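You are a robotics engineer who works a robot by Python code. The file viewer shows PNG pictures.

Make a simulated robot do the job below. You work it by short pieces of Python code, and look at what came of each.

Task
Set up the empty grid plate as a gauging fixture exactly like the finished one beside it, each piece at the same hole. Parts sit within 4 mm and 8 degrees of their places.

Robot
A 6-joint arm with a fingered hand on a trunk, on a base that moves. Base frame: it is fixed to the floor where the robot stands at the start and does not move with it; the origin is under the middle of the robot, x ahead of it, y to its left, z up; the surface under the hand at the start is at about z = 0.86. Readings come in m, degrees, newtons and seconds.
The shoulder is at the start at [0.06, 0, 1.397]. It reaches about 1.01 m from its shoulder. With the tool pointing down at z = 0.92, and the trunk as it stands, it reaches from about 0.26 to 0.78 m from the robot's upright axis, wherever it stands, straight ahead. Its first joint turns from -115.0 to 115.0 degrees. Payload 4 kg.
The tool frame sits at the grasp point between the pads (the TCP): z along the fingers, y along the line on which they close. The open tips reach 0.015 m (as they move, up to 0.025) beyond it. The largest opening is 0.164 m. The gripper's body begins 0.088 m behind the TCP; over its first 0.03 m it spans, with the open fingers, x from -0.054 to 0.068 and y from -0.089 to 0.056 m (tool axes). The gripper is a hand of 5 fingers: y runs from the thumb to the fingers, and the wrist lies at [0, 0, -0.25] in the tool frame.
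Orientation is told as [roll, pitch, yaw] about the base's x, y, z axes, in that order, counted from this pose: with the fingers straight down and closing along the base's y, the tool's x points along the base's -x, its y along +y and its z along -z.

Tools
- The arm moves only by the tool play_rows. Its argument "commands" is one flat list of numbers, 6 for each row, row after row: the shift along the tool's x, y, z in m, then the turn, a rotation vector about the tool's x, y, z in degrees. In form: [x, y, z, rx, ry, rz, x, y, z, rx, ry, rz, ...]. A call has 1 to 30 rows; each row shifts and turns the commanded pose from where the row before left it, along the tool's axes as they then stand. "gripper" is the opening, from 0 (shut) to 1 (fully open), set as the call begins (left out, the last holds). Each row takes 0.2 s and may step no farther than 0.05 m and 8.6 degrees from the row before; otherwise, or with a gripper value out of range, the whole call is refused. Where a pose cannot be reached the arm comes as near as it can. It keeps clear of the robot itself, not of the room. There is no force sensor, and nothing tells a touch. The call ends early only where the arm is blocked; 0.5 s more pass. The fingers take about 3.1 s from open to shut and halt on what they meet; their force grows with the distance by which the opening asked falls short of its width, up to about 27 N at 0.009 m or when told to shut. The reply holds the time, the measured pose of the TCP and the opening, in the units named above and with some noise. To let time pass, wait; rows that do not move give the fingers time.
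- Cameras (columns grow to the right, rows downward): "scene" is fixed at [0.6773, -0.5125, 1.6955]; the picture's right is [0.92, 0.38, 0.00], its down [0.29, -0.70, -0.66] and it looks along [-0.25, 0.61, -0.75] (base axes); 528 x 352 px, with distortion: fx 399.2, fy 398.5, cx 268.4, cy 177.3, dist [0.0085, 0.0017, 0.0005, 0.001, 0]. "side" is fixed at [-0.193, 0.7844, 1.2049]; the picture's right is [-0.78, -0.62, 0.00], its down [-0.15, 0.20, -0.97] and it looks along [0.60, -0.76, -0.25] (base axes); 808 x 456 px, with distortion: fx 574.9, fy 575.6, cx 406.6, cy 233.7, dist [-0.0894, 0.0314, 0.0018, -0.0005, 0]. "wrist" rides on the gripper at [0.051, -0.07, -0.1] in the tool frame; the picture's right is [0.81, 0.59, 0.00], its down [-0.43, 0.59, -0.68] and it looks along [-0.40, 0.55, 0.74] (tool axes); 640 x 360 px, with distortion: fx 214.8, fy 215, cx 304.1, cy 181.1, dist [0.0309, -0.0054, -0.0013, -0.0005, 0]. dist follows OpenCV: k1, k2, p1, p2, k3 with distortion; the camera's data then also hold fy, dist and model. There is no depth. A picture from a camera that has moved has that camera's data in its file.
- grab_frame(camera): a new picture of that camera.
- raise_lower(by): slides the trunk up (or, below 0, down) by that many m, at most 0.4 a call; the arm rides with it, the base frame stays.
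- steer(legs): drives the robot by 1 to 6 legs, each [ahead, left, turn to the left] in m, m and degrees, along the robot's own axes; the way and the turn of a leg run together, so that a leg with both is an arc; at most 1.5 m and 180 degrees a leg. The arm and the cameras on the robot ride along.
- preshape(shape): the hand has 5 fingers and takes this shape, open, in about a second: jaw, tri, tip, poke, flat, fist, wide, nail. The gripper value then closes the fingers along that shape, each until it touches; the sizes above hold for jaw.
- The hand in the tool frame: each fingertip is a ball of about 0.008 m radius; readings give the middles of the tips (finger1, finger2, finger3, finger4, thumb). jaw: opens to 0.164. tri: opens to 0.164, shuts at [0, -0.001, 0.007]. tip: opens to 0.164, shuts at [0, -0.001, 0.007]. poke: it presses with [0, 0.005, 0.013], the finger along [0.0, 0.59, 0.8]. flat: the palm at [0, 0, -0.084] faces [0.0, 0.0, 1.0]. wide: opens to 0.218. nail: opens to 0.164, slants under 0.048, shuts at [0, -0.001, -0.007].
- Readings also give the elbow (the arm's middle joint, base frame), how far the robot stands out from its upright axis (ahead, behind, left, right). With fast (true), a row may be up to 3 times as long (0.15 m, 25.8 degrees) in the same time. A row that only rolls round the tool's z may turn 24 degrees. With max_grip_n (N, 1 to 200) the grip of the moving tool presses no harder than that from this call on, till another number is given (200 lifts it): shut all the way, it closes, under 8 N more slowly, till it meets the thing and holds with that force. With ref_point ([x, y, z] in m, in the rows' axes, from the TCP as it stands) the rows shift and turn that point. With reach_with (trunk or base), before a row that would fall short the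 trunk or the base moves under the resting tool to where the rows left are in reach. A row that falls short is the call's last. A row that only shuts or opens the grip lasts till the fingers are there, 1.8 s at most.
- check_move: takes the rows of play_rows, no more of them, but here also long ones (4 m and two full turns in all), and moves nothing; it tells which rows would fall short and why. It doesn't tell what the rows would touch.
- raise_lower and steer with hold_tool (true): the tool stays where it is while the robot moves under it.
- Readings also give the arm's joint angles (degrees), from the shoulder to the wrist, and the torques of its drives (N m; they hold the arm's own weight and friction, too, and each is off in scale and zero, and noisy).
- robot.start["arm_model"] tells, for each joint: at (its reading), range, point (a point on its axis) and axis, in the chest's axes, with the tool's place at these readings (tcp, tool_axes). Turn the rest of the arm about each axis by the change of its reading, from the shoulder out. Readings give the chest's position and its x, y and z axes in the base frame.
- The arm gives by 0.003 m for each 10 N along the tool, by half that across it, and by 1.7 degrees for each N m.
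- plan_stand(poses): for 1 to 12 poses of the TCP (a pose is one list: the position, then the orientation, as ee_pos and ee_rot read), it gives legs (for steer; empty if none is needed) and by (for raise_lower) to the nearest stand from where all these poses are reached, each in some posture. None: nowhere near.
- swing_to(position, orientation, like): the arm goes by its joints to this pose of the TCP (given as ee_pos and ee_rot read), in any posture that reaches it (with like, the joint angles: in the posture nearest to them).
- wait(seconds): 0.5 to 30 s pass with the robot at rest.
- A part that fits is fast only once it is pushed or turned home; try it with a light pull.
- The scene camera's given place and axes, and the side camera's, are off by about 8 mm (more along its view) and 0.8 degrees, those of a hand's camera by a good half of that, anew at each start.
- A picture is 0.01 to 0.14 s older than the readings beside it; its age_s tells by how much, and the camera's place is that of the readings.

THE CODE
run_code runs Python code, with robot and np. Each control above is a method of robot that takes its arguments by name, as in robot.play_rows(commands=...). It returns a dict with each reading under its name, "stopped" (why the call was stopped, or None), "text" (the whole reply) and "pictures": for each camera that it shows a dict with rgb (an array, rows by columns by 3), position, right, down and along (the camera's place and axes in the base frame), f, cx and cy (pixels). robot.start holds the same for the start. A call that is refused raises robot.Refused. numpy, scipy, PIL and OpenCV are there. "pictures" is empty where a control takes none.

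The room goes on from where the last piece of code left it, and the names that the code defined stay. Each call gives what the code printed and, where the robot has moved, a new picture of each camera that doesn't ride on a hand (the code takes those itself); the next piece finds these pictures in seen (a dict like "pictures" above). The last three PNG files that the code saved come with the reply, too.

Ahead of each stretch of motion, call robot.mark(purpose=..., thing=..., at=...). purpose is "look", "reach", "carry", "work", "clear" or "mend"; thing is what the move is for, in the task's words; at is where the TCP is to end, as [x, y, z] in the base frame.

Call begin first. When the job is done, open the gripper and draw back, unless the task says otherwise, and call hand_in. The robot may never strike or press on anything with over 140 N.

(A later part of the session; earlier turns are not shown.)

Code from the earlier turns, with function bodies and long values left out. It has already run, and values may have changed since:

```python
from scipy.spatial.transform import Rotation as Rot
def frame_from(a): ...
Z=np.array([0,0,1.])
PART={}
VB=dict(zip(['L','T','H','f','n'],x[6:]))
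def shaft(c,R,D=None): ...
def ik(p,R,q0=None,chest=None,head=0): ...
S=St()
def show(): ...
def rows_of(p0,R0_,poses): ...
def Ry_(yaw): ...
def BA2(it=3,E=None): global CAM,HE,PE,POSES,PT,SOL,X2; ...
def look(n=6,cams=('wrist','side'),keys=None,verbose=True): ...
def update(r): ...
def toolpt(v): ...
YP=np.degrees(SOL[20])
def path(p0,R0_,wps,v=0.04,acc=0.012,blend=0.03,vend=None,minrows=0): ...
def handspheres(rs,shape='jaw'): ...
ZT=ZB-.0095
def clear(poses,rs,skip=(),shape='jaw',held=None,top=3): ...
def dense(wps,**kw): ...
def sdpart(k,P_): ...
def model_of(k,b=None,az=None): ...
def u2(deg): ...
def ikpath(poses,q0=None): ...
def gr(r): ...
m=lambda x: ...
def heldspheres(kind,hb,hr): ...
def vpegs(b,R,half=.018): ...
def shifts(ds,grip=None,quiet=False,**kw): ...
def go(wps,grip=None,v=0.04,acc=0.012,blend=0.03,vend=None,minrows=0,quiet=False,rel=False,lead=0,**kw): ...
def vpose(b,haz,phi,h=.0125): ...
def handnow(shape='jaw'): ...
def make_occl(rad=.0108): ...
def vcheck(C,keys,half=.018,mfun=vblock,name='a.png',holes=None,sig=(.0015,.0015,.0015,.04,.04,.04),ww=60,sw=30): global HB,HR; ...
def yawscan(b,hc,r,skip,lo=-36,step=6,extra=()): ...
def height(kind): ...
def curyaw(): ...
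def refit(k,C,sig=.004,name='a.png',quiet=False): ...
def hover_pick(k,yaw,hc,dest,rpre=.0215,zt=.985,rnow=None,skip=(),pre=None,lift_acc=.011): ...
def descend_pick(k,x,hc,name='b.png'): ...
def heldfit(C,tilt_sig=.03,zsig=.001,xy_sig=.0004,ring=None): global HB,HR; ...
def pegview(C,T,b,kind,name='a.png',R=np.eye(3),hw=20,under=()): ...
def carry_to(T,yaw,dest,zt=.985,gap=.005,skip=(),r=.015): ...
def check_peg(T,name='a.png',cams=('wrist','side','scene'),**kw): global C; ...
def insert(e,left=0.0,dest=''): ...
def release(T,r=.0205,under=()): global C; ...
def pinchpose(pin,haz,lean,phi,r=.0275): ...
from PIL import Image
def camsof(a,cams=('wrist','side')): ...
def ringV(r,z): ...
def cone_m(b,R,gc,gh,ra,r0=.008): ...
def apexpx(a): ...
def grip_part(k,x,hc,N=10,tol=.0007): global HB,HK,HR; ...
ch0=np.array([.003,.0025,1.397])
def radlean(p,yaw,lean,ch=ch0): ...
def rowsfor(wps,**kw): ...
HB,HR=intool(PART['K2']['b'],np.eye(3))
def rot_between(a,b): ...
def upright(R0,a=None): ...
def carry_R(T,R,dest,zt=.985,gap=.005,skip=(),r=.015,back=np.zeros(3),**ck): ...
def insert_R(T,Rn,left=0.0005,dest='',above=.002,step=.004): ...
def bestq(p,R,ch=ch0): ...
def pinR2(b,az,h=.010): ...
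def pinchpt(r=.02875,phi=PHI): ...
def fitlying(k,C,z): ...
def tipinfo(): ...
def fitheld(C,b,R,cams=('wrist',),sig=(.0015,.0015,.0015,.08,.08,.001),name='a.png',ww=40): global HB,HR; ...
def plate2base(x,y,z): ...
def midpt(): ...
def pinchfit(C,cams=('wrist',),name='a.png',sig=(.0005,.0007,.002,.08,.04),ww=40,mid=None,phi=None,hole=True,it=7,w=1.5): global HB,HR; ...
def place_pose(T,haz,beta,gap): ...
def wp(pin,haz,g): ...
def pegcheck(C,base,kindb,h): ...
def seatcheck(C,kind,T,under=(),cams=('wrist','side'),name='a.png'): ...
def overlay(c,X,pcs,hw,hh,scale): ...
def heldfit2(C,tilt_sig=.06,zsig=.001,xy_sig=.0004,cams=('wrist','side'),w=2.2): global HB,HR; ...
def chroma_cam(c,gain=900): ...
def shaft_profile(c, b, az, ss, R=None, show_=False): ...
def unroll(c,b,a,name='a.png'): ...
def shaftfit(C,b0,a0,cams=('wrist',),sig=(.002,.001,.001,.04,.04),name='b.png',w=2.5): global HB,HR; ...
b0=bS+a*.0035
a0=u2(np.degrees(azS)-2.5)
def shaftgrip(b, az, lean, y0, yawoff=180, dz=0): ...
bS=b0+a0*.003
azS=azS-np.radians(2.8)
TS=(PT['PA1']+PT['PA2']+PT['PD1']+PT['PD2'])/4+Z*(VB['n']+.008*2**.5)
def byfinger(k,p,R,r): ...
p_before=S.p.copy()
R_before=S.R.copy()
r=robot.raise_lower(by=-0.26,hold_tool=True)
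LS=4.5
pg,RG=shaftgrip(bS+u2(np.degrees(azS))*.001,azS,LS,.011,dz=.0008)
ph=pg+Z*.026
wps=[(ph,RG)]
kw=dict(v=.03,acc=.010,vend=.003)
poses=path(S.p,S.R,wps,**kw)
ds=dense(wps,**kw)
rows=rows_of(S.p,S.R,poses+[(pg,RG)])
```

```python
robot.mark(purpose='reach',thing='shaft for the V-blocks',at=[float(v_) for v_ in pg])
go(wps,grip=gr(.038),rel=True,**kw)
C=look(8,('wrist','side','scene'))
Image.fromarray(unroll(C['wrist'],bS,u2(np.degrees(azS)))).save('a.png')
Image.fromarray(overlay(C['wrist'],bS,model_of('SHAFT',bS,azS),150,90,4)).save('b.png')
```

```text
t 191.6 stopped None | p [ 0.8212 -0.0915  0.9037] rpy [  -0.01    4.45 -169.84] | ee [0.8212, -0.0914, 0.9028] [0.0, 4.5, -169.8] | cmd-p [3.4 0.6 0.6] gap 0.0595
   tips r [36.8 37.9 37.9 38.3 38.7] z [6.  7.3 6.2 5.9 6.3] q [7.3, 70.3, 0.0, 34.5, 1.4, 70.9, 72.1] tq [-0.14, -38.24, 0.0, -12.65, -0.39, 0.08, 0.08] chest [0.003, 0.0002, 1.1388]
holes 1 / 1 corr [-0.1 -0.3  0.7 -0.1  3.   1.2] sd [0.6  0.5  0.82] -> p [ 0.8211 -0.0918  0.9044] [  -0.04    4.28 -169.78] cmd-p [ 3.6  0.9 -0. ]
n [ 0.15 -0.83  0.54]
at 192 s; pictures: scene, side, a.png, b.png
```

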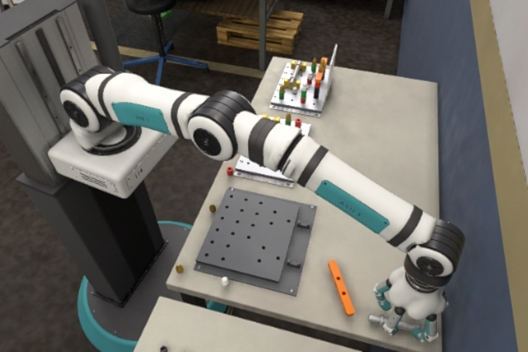

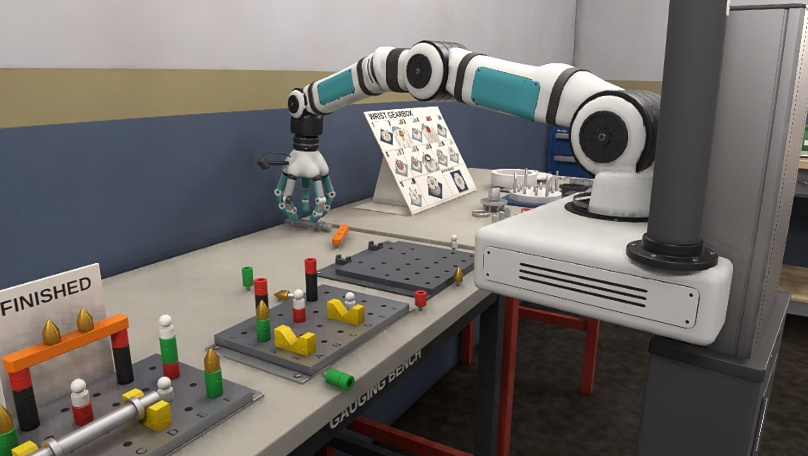

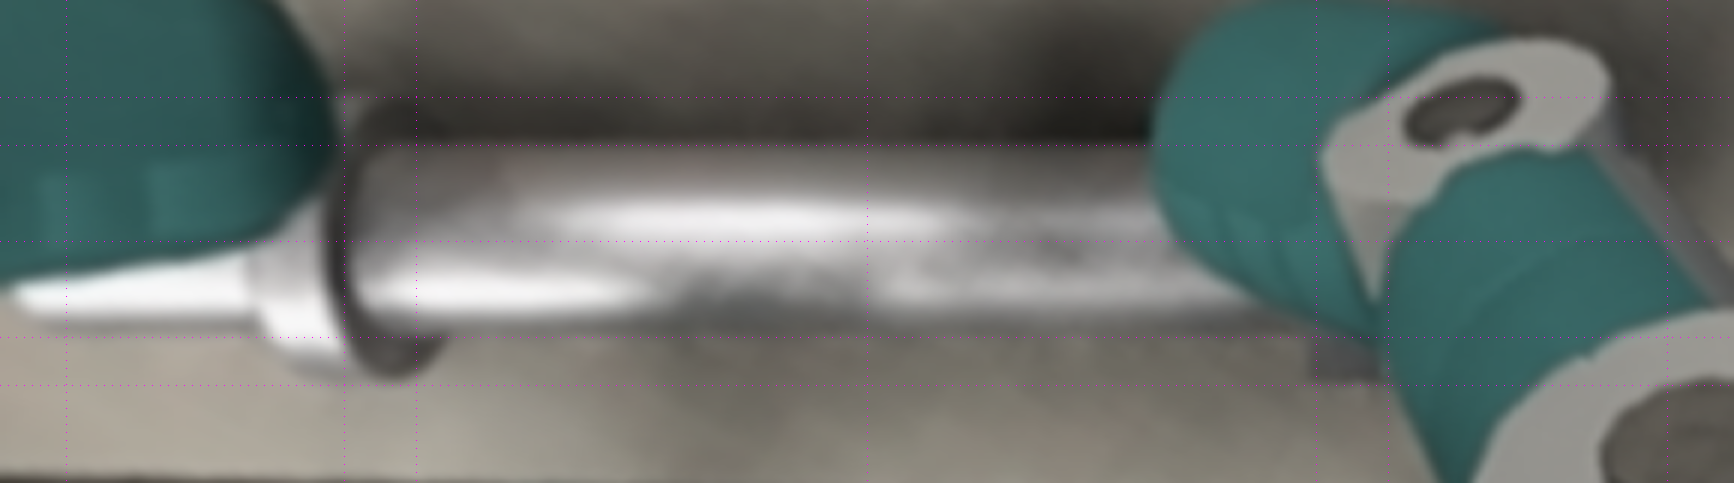

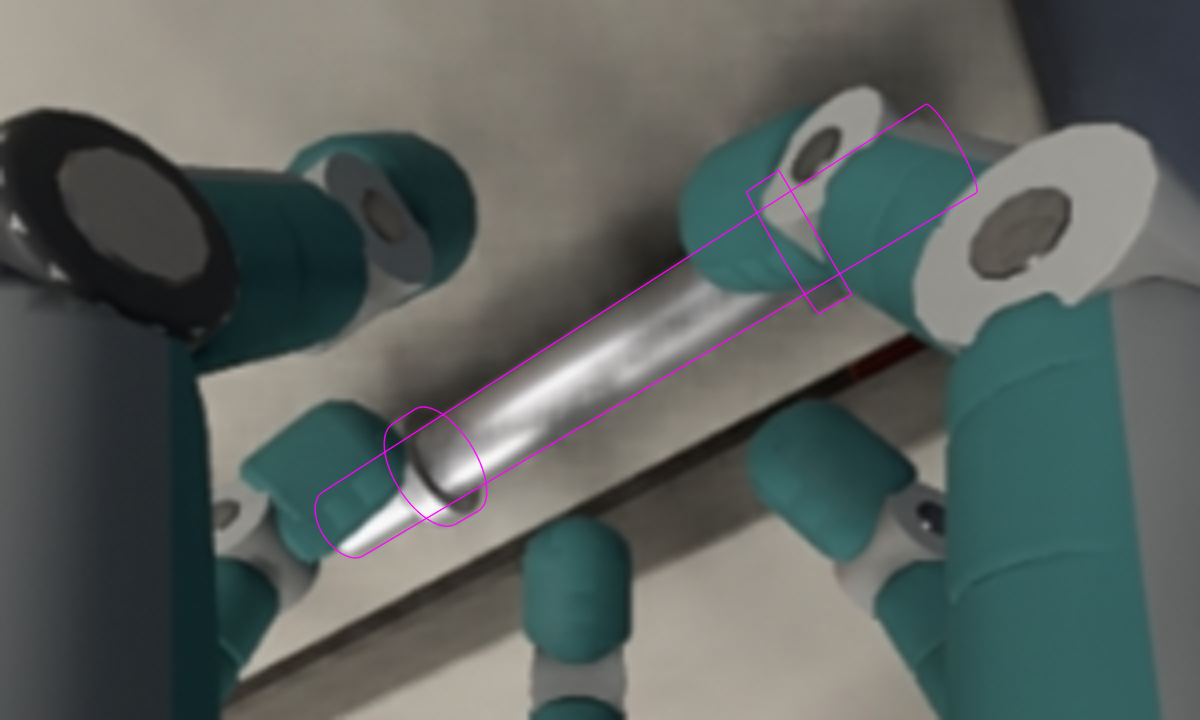

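```python
A=u2(np.degrees(azS)); bS=bS-A*.0012+np.cross(Z,A)*.0003; PART['SHAFT']['b']=bS
S.p=S.p-Z*.0005
pg,RG=shaftgrip(bS+A*.001,azS,LS,.011,dz=.0005)
print(clear([(pg,RG)],.038,top=3),byfinger('SHAFT',pg,RG,.038))
go([(pg,RG)],v=.009,acc=.004,rel=True)
C=look(8,('wrist','side','scene'),keys=[])
Image.fromarray(unroll(C['wrist'],bS,A)).save('a.png')
Image.fromarray(np.vstack([overlay(C['side'],bS,model_of('SHAFT',bS,azS),50,20,12),overlay(C['wrist'],bS,model_of('SHAFT',bS,azS),150,90,4)])).save('b.png')
print('shaft in tool',(bS-S.p)@S.R*1000, A@S.R, 'tips above bench',np.round([(toolpt(t_)[2]-ZT)*1000 for t_ in S.tips],1))
```

```text
[(-0.1, 'bench', 'f4.2', 0), (1.8, 'SHAFT', 'f1.2', 0), (19.4, 'wall', 'f1.0', 0)] [1.8, 3.3, 3.3, 1.8, 32.7]
t 192.9 stopped None | p [ 0.8207 -0.0926  0.8806] rpy [   0.      4.53 -169.91] | ee [0.8206, -0.092, 0.8802] [0.0, 4.6, -169.9] | cmd-p [3.  1.2 0.3] gap 0.0595
   tips r [36.8 37.9 37.9 38.3 38.7] z [6.  7.3 6.2 5.9 6.3] q [7.4, 71.5, 0.0, 35.6, 1.5, 68.5, 72.0] tq [0.61, -38.2, -0.32, -12.15, -0.33, -0.07, 0.02] chest [0.0029, 0.0002, 1.1388]
holes 0 / 0 corr [0. 0. 0. 0. 0. 0.] sd [0.6 0.6 0.6] -> p [ 0.8207 -0.0926  0.8806] [   0.      4.53 -169.91] cmd-p [3.  1.2 0.3]
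n [ 0.14 -0.78  0.61]
shaft in tool [-1.64614617 10.4414883   7.31836964] [0.99687299 0.00289654 0.0789674 ] tips above bench [16.2 13.8 11.5 10.7 13.1]
at 193 s; pictures: scene, side, a.png, b.png
```

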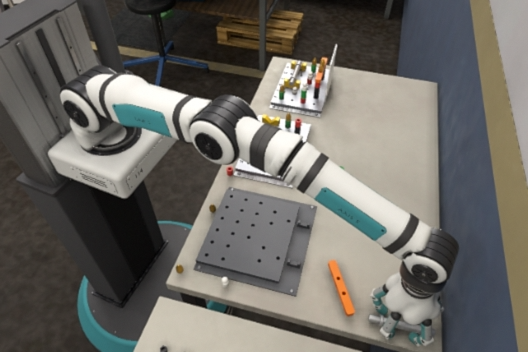

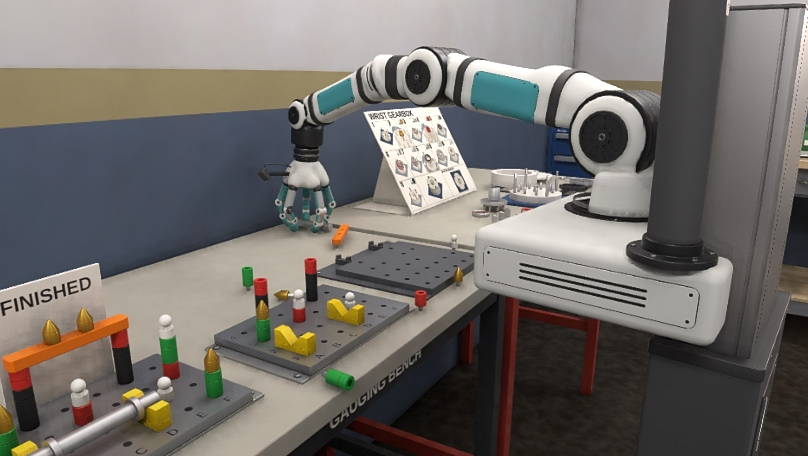

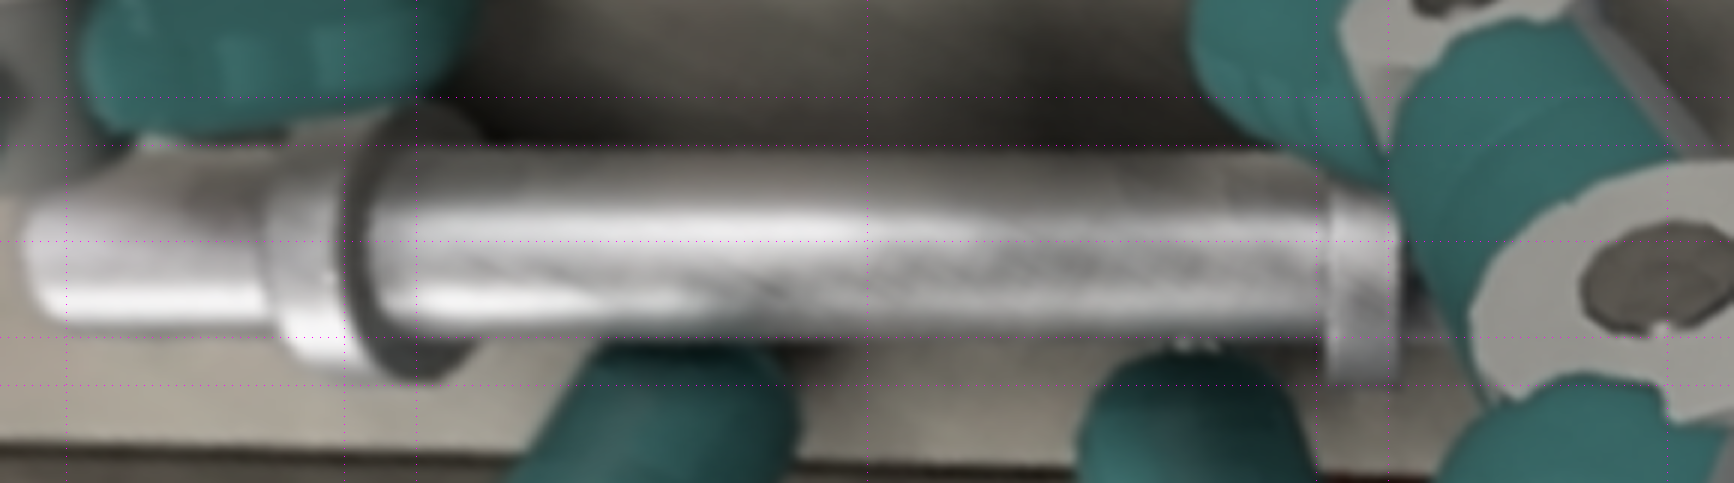

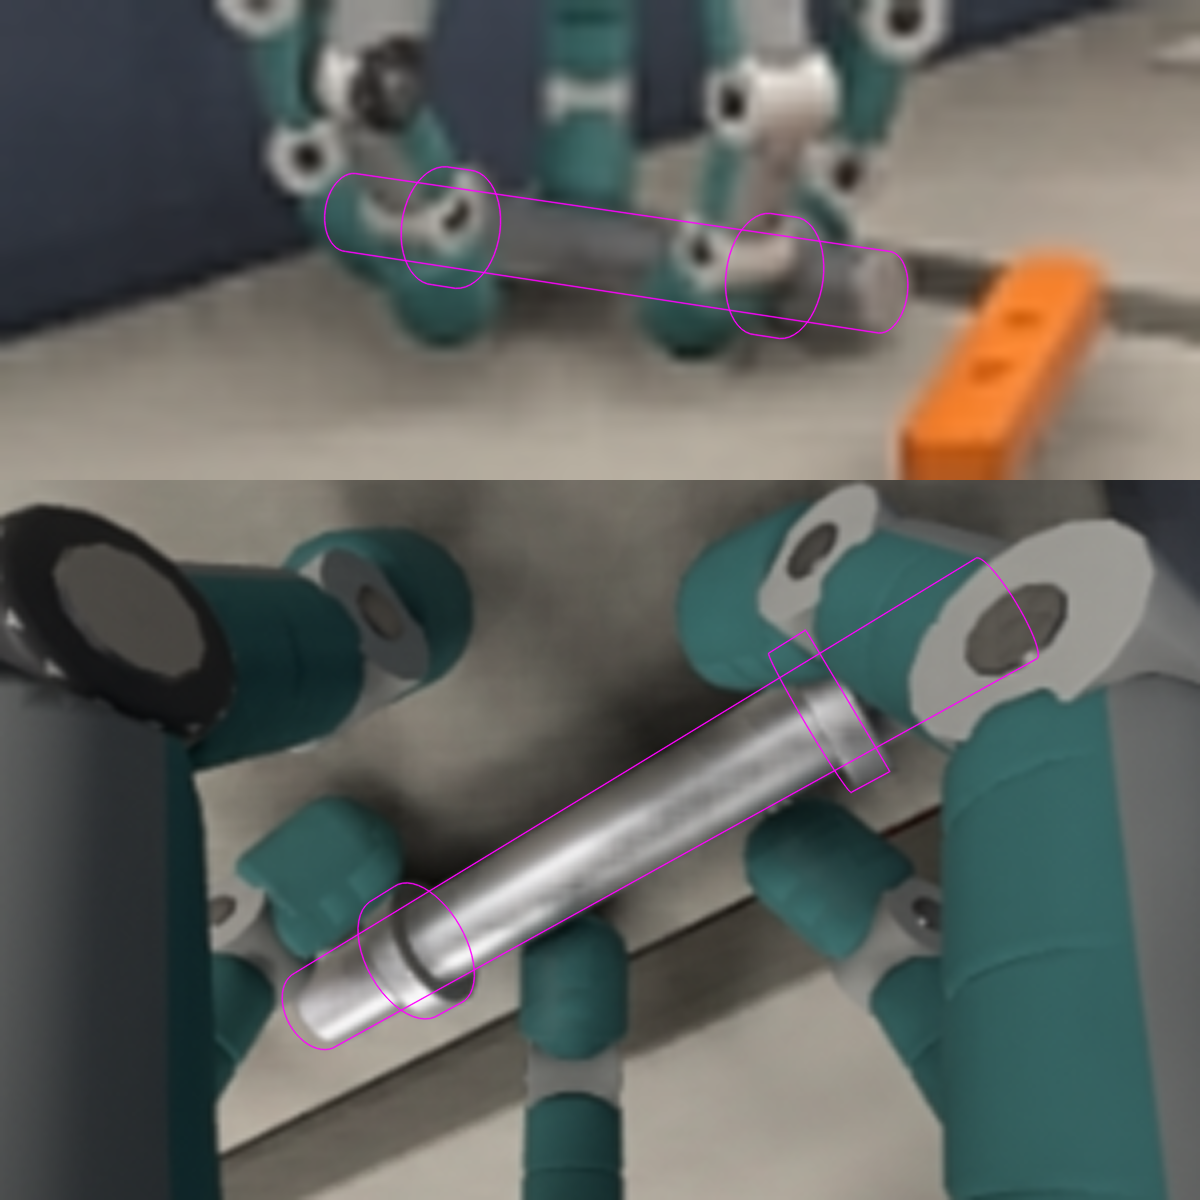

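```python
shifts([S.R[:,1]*.001-Z*.0008,S.R[:,1]*.001-Z*.0004]+[np.zeros(3)]*7,grip=0.0,max_grip_n=22); tipinfo()
C=look(8,('wrist','side','scene'),keys=[])
Image.fromarray(unroll(C['wrist'],bS,A)).save('a.png')
Image.fromarray(overlay(C['wrist'],bS,model_of('SHAFT',bS,azS),150,90,4)).save('b.png')
print('shaft in tool',(bS-S.p)@S.R*1000); print(np.round(np.array(S.tips)*1000,1))
```

```text
t 195.1 stopped None | p [ 0.8211 -0.0933  0.8786] rpy [  -0.01    4.56 -169.95] | ee [0.8214, -0.0925, 0.8781] [0.0, 4.6, -169.8] | cmd-p [ 3.  -0.1  1.1] gap 0.0116
   tips r [14.7 30.8 28.9 15.7  8. ] z [8.5 7.1 6.4 6.7 6.4] q [7.5, 72.0, 0.0, 34.9, 1.5, 68.7, 71.8] tq [0.45, -38.56, -0.01, -12.28, -0.37, 0.01, 0.07] chest [0.003, 0.0002, 1.1388]
r [14.7 30.8 28.9 15.7  8. ] daz [-3.  2. -3.  1.  0.] sep34 29.2 mid [-15.4   9.5   6.6]
holes 0 / 0 corr [0. 0. 0. 0. 0. 0.] sd [0.6 0.6 0.6] -> p [ 0.8211 -0.0933  0.8786] [  -0.01    4.56 -169.95] cmd-p [ 3.  -0.1  1.1]
n [ 0.14 -0.78  0.61]
shaft in tool [-1.75062232  9.72040366  5.30607997]
[[ 13.7  -5.3   8.5]
 [ 17.1  25.6   7.1]
 [-15.9  24.1   6.4]
 [-14.8  -5.1   6.7]
 [  0.   -8.    6.4]]
at 196 s; pictures: scene, side, a.png, b.png
```

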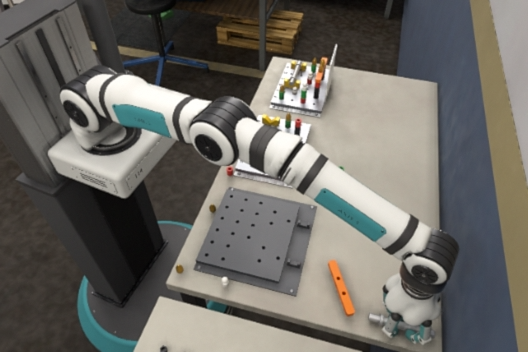

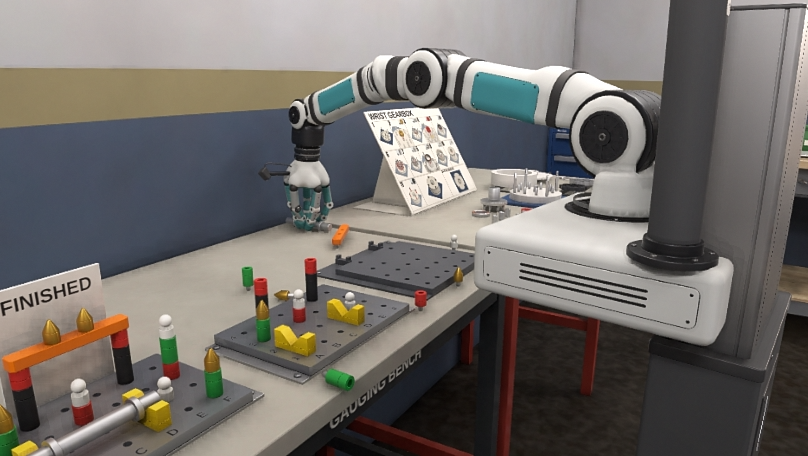

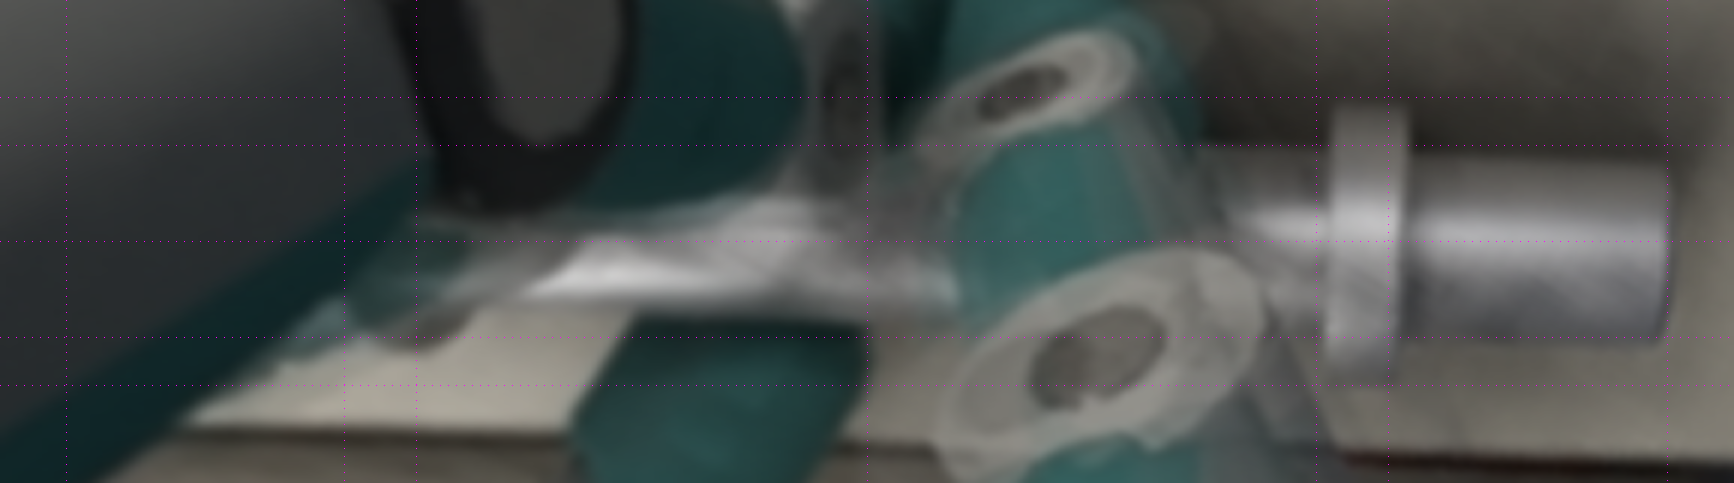

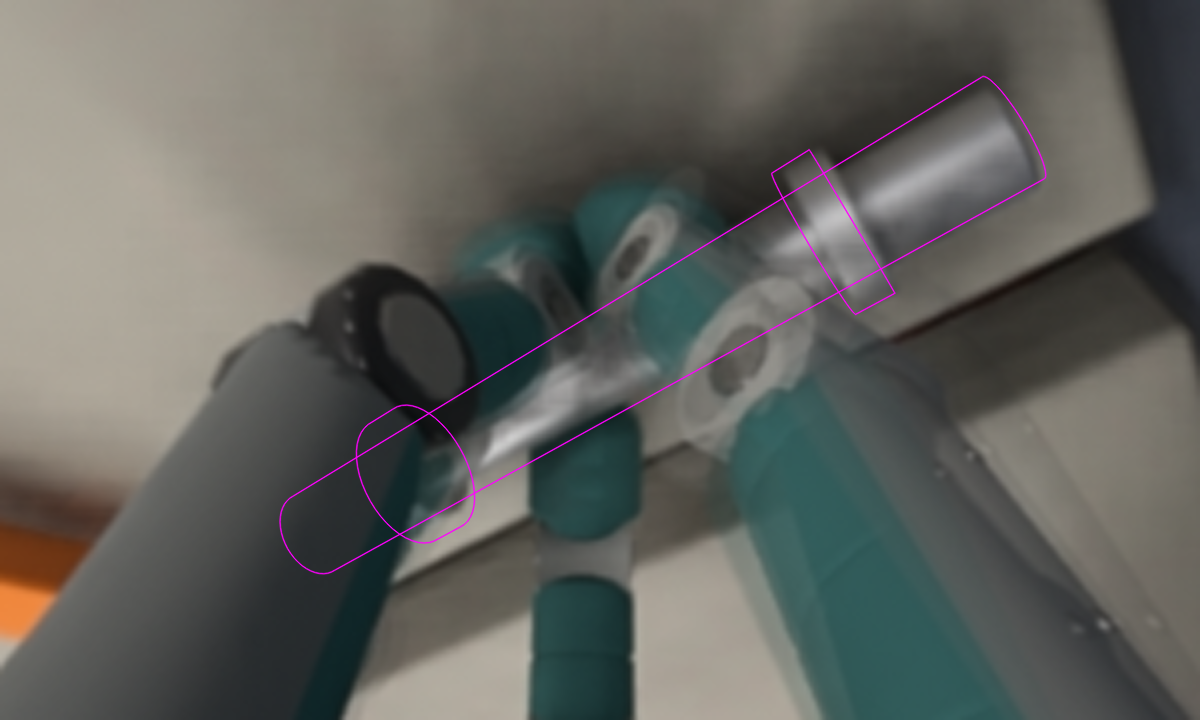

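```python
r=robot.grab_frame(camera='wrist'); print(r['text'])
if 'fingertips' in r: update(r)
tipinfo(); print(np.round(np.array(S.tips)*1000,1))
C=look(8,('wrist','side','scene'),keys=[])
Image.fromarray(unroll(C['wrist'],bS,A)).save('a.png')
Image.fromarray(np.vstack([overlay(C['side'],bS,model_of('SHAFT',bS,azS),50,20,12),overlay(C['wrist'],bS,model_of('SHAFT',bS,azS),150,90,4)])).save('b.png')
```

```text
taken
r [14.7 30.8 28.9 15.7  8. ] daz [-3.  2. -3.  1.  0.] sep34 29.2 mid [-15.4   9.5   6.6]
[[ 13.7  -5.3   8.5]
 [ 17.1  25.6   7.1]
 [-15.9  24.1   6.4]
 [-14.8  -5.1   6.7]
 [  0.   -8.    6.4]]
holes 0 / 0 corr [0. 0. 0. 0. 0. 0.] sd [0.6 0.6 0.6] -> p [ 0.8211 -0.0933  0.8786] [  -0.01    4.56 -169.95] cmd-p [ 3.  -0.1  1.1]
n [ 0.14 -0.78  0.61]
at 196 s; pictures: a.png, b.png
```

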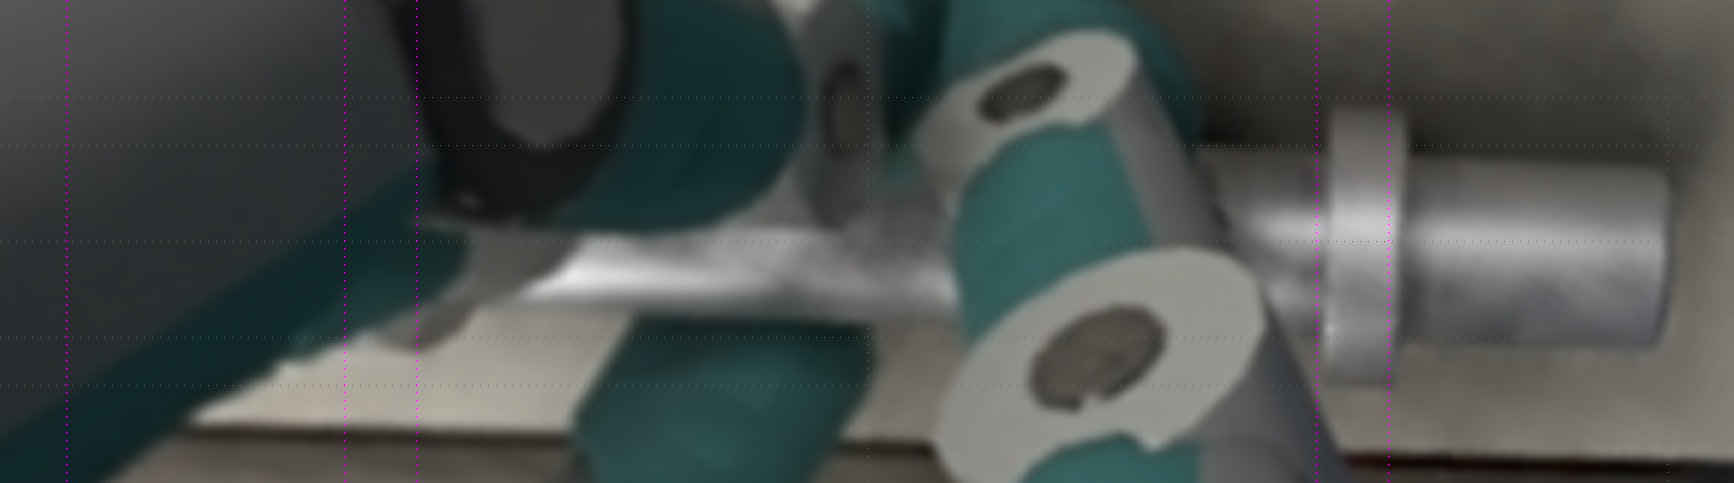

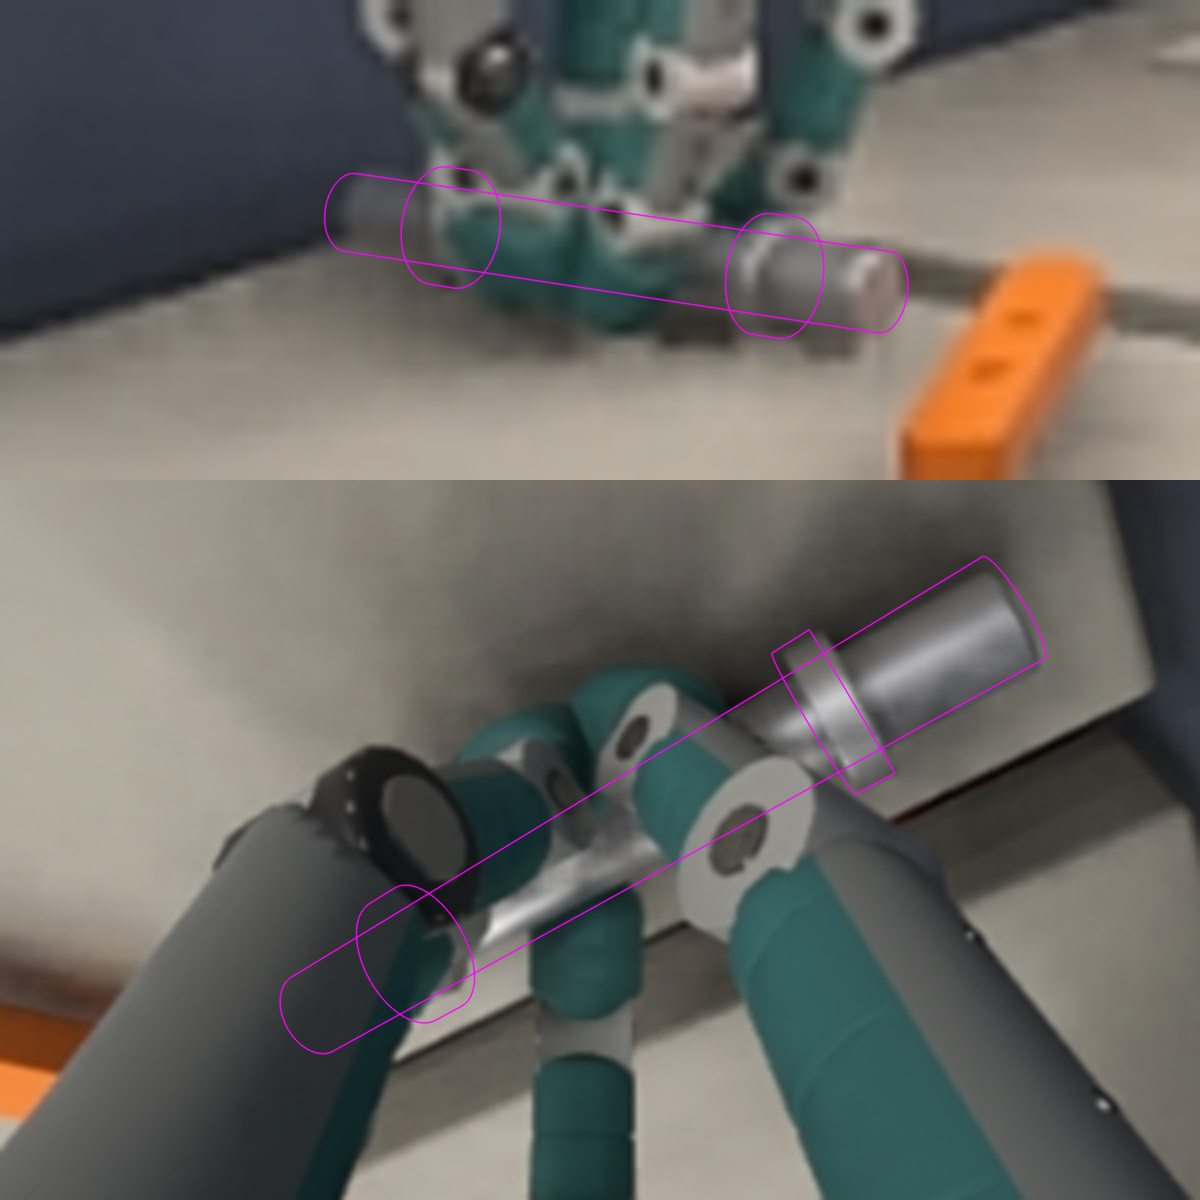

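```python
robot.mark(purpose='carry',thing='shaft to the V-blocks',at=[float(a_) for a_ in TS])
shifts([np.zeros(3),np.zeros(3),Z*.002,Z*.003,Z*.005-A*.001,Z*.005-A*.002]); tipinfo(); print(np.round(np.array(S.tips)*1000,1))
C=look(8,('wrist','side','scene'),keys=[])
tp=np.array(S.tips); hb=np.array([-.001,(tp[[0,3],1].mean()+tp[[1,2],1].mean())/2,.006]); b0=toolpt(hb)
Image.fromarray(unroll(C['wrist'],b0,A)).save('a.png')
Image.fromarray(np.vstack([overlay(C['side'],b0,model_of('SHAFT',b0,azS),50,20,12),overlay(C['wrist'],b0,model_of('SHAFT',b0,azS),150,90,4)])).save('b.png')
```

```text
t 197.6 stopped None | p [ 0.8187 -0.0936  0.8951] rpy [   0.03    4.56 -169.92] | ee [0.8189, -0.0941, 0.8944] [0.0, 4.6, -169.9] | cmd-p [ 2.4 -0.2 -0.4] gap 0.0063
   tips r [ 9.3 25.8 26.  10.5  2.5] z [9.2 5.5 6.4 7.2 5.7] q [7.6, 69.8, 0.0, 36.8, 1.5, 69.0, 71.8] tq [0.49, -41.01, 0.02, -13.23, -0.35, -0.1, -0.01] chest [0.0029, 0.0002, 1.1395]
r [ 9.3 25.8 26.  10.5  2.5] daz [ 4. 11. -9.  4.  5.] sep34 27.1 mid [-10.9   9.6   6.8]
[[  9.   -2.3   9.2]
 [ 10.9  23.4   5.5]
 [-12.   23.1   6.4]
 [ -9.7  -3.9   7.2]
 [  0.2  -2.5   5.7]]
holes 0 / 0 corr [0. 0. 0. 0. 0. 0.] sd [0.6 0.6 0.6] -> p [ 0.8187 -0.0936  0.8951] [   0.03    4.56 -169.92] cmd-p [ 2.4 -0.2 -0.4]
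n [ 0.14 -0.78  0.61]
at 198 s; pictures: scene, side, a.png, b.png
```

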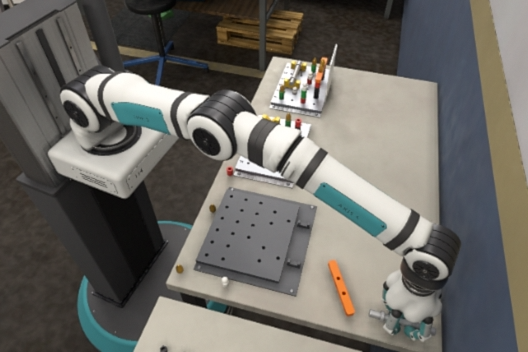

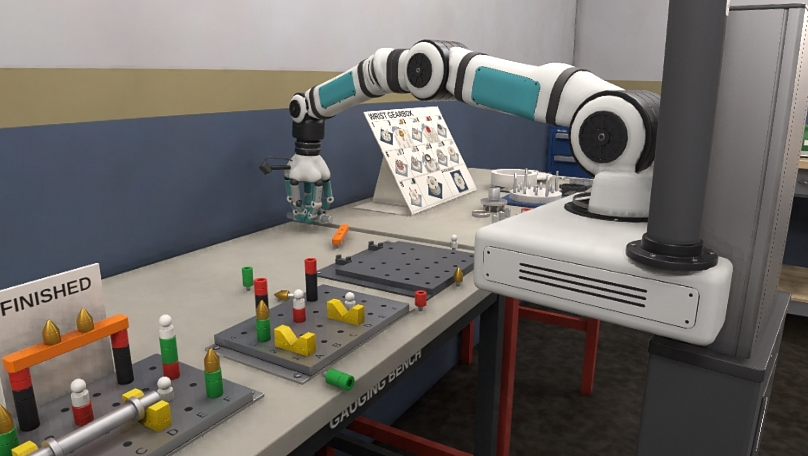

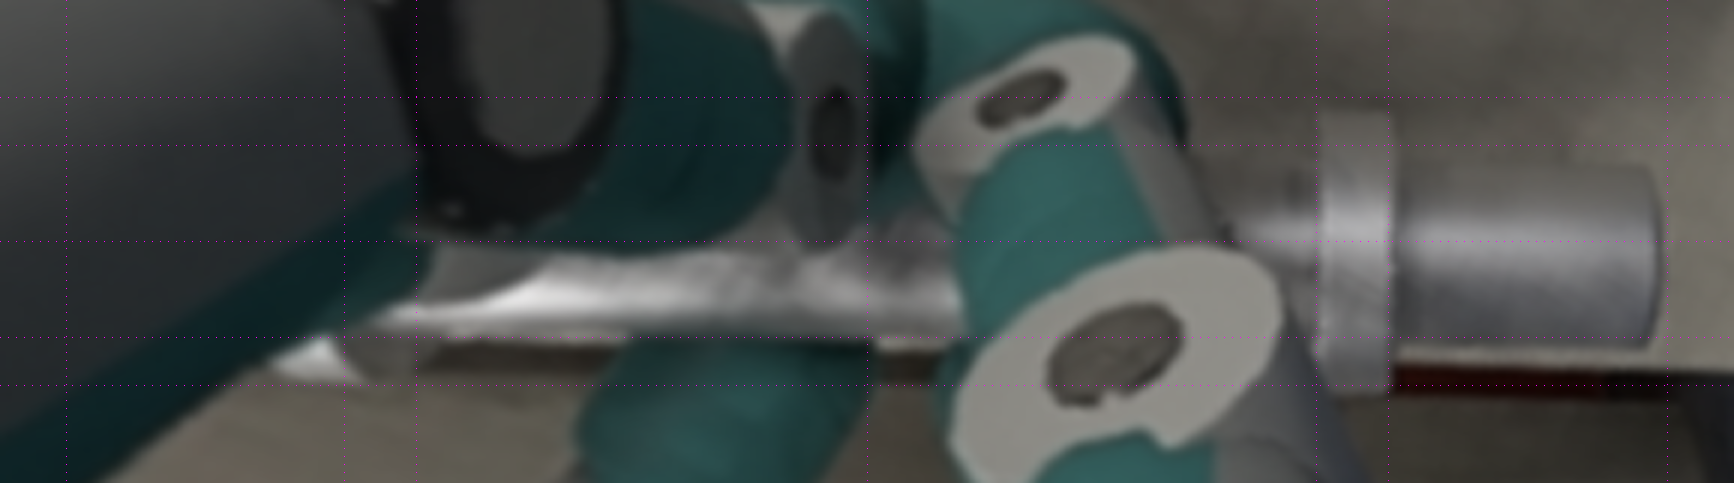

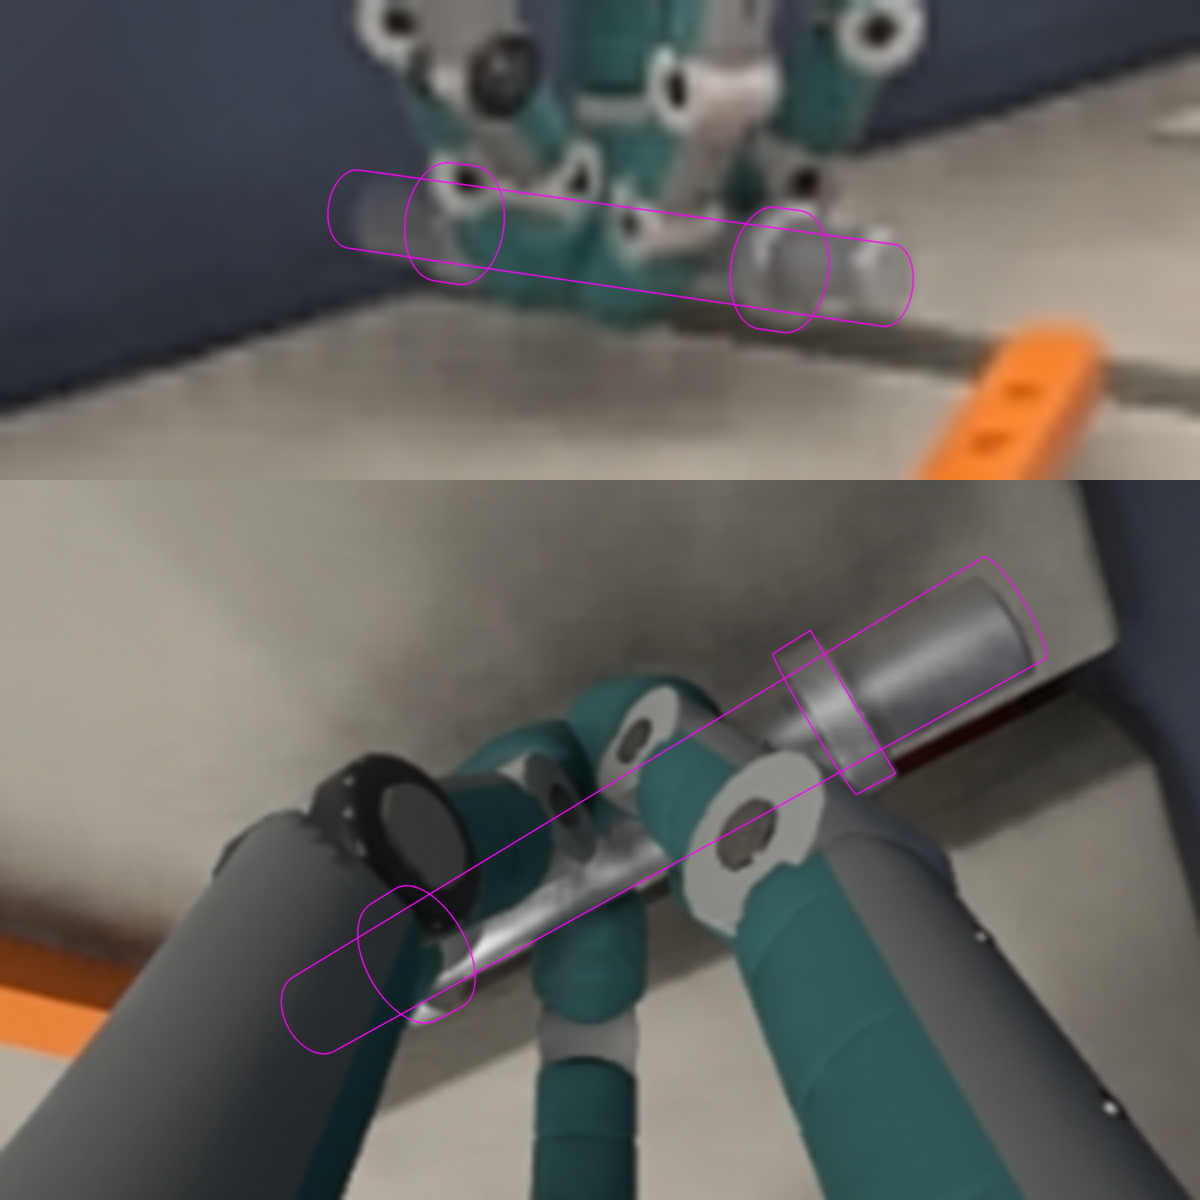

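```python
HK='SHAFT'
b,R=shaftfit(C,b0-A*.0005,np.r_[A[:2],-.05]/np.linalg.norm([1,.05]),cams=('wrist','side'),sig=(.002,.0007,.001,.02,.03),w=2)
print('in tool',HB*1000,HR[:,2])
Image.fromarray(np.vstack([overlay(C['side'],b,shaft(b,R),50,20,12),overlay(C['wrist'],b,shaft(b,R),150,70,4)])).save('b.png')
pold=S.p.copy()
r=robot.raise_lower(by=0.12); update(r); S.cp=S.cp+Z*.12; show(); tipinfo()
```

```text
centre [ 0.8195 -0.105   0.8854] az 8.0 el -4.9 pinch along,lat,up [-9.3  1.7  1.7] [162, 28] [0.1 0.1 0.2 3.6 4.2]
in tool [-1.98458339 11.37034354  9.64705085] [0.98570176 0.03586387 0.16463846]
t 199.5 stopped None | p [ 0.8196 -0.0949  1.0158] rpy [   0.01    4.56 -169.92] | ee [0.8203, -0.0944, 1.0156] [0.0, 4.6, -169.9] | cmd-p [ 1.5  1.1 -1.1] gap 0.0062
   tips r [ 9.3 25.8 24.9 10.5  2.5] z [9.2 5.4 6.  7.2 5.7] q [7.6, 69.6, 0.0, 37.1, 1.5, 68.8, 71.8] tq [-0.03, -39.98, -0.11, -13.22, -0.31, 0.0, 0.0] chest [0.0028, 0.0005, 1.2593]
r [ 9.3 25.8 24.9 10.5  2.5] daz [ 4.  8. -6.  4.  5.] sep34 25.8 mid [-11.    8.9   6.6]
at 199 s; pictures: scene, side, b.png
```

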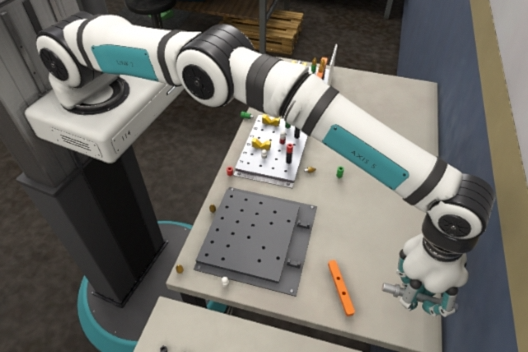

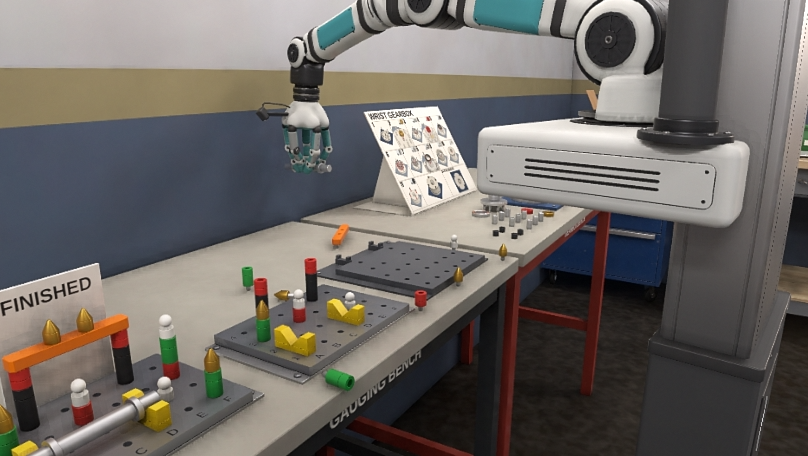

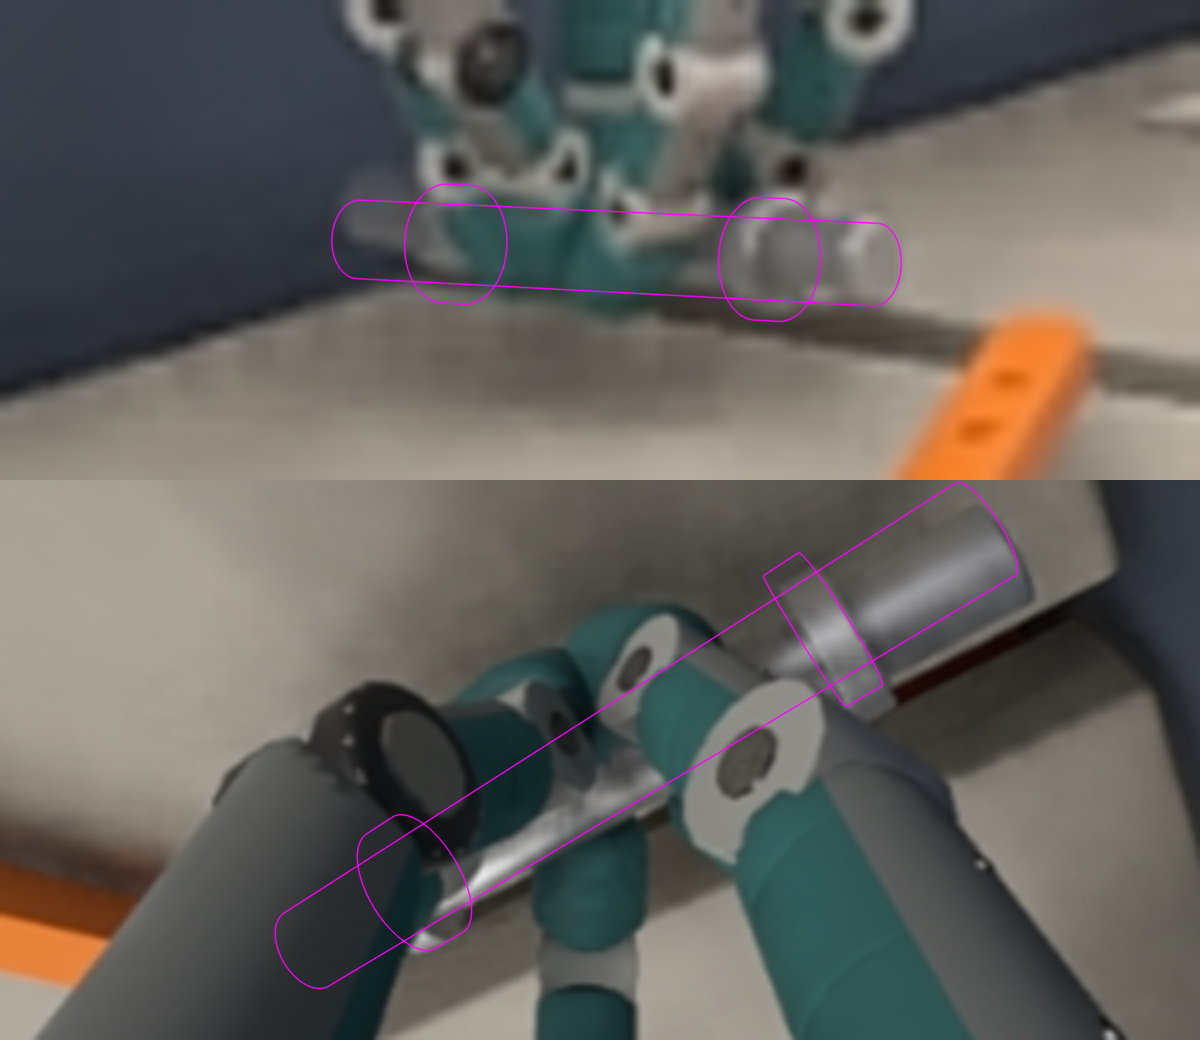

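```python
C=look(8,('wrist','side','scene'),keys=[])
HB=np.array([-.002,.0105,.0055]); ax=np.array([.995,.01,.10]); ax/=np.linalg.norm(ax); HR=np.array(frame_from(ax)).T
b=toolpt(HB); R=S.R@HR
Image.fromarray(np.vstack([overlay(C['side'],b,shaft(b,R),50,20,12),overlay(C['wrist'],b,shaft(b,R),150,70,4)])).save('b.png')
AY=u2(YP+90)
RV=Rot.from_rotvec(np.cross(AY,Z)*np.radians(3)).as_matrix()@Ry_(YP-90+.5); print(RV@HR[:,2])
pp=TS+Z*.016-RV@HB
wps=[(np.r_[pp[:2],1.0],RV),(pp,RV)]; kw=dict(v=.04,acc=.008,vend=.003,blend=.035)
rs=[.010,.026,.026,.010,.008]
ds=dense(wps,**kw); print(clear(ds,rs,skip=['SHAFT'],held=heldspheres('shaft',HB,HR),top=5))
rows,poses=rowsfor(wps,**kw); print(len(poses),robot.check_move(commands=rows)['text'][:30]); print(np.round(ikpath(poses),0)[::3])
assert clear(ds,rs,skip=['SHAFT'],held=heldspheres('shaft',HB,HR))[0][0]>2.5
go(wps,**kw); tipinfo()
C=look(8,('wrist','side','scene')); b=toolpt(HB); R=S.R@HR
Image.fromarray(np.vstack([overlay(C['side'],b,shaft(b,R),75,35,8),overlay(C['wrist'],b,shaft(b,R),150,90,4)])).save('a.png')
```

```text
holes 0 / 0 corr [0. 0. 0. 0. 0. 0.] sd [0.6 0.6 0.6] -> p [ 0.8196 -0.0949  1.0158] [   0.01    4.56 -169.92] cmd-p [ 1.5  1.1 -1.1]
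[-0.13872749  0.98917716 -0.04778311]
[(-0.4, 'V1', 'held', 95), (3.2, 'V2', 'held', 95), (14.1, 'W1', 'f3.2', 95), (21.8, 'wall', 'held', 0), (22.4, 'plate', 'held', 95)]
24 every row is in reach
fingerti
[[  7.  68.  40.   1.  67.  71.   0.]
 [  4.  55.  65.   2.  56.  64.   0.]
 [ -2.  42.  90.   3.  45.  53.   0.]
 [-10.  32. 107.   4.  38.  44.   0.]
 [-21.  25. 119.   4.  33.  38.   0.]
 [-35.  21. 127.   5.  30.  35.   0.]
 [-47.  23. 129.   5.  27.  35.   0.]
 [-48.  31. 127.   7.  20.  33.   0.]]
Traceback (most recent call last):
  File "code133", line 12, in <module>
    assert clear(ds,rs,skip=['SHAFT'],held=heldspheres('shaft',HB,HR))[0][0]>2.5
           ^^^^^^^^^^^^^^^^^^^^^^^^^^^^^^^^^^^^^^^^^^^^^^^^^^^^^^^^^^^^^^^^^^^^^
AssertionError
at 199 s; pictures: scene, side, b.png
```

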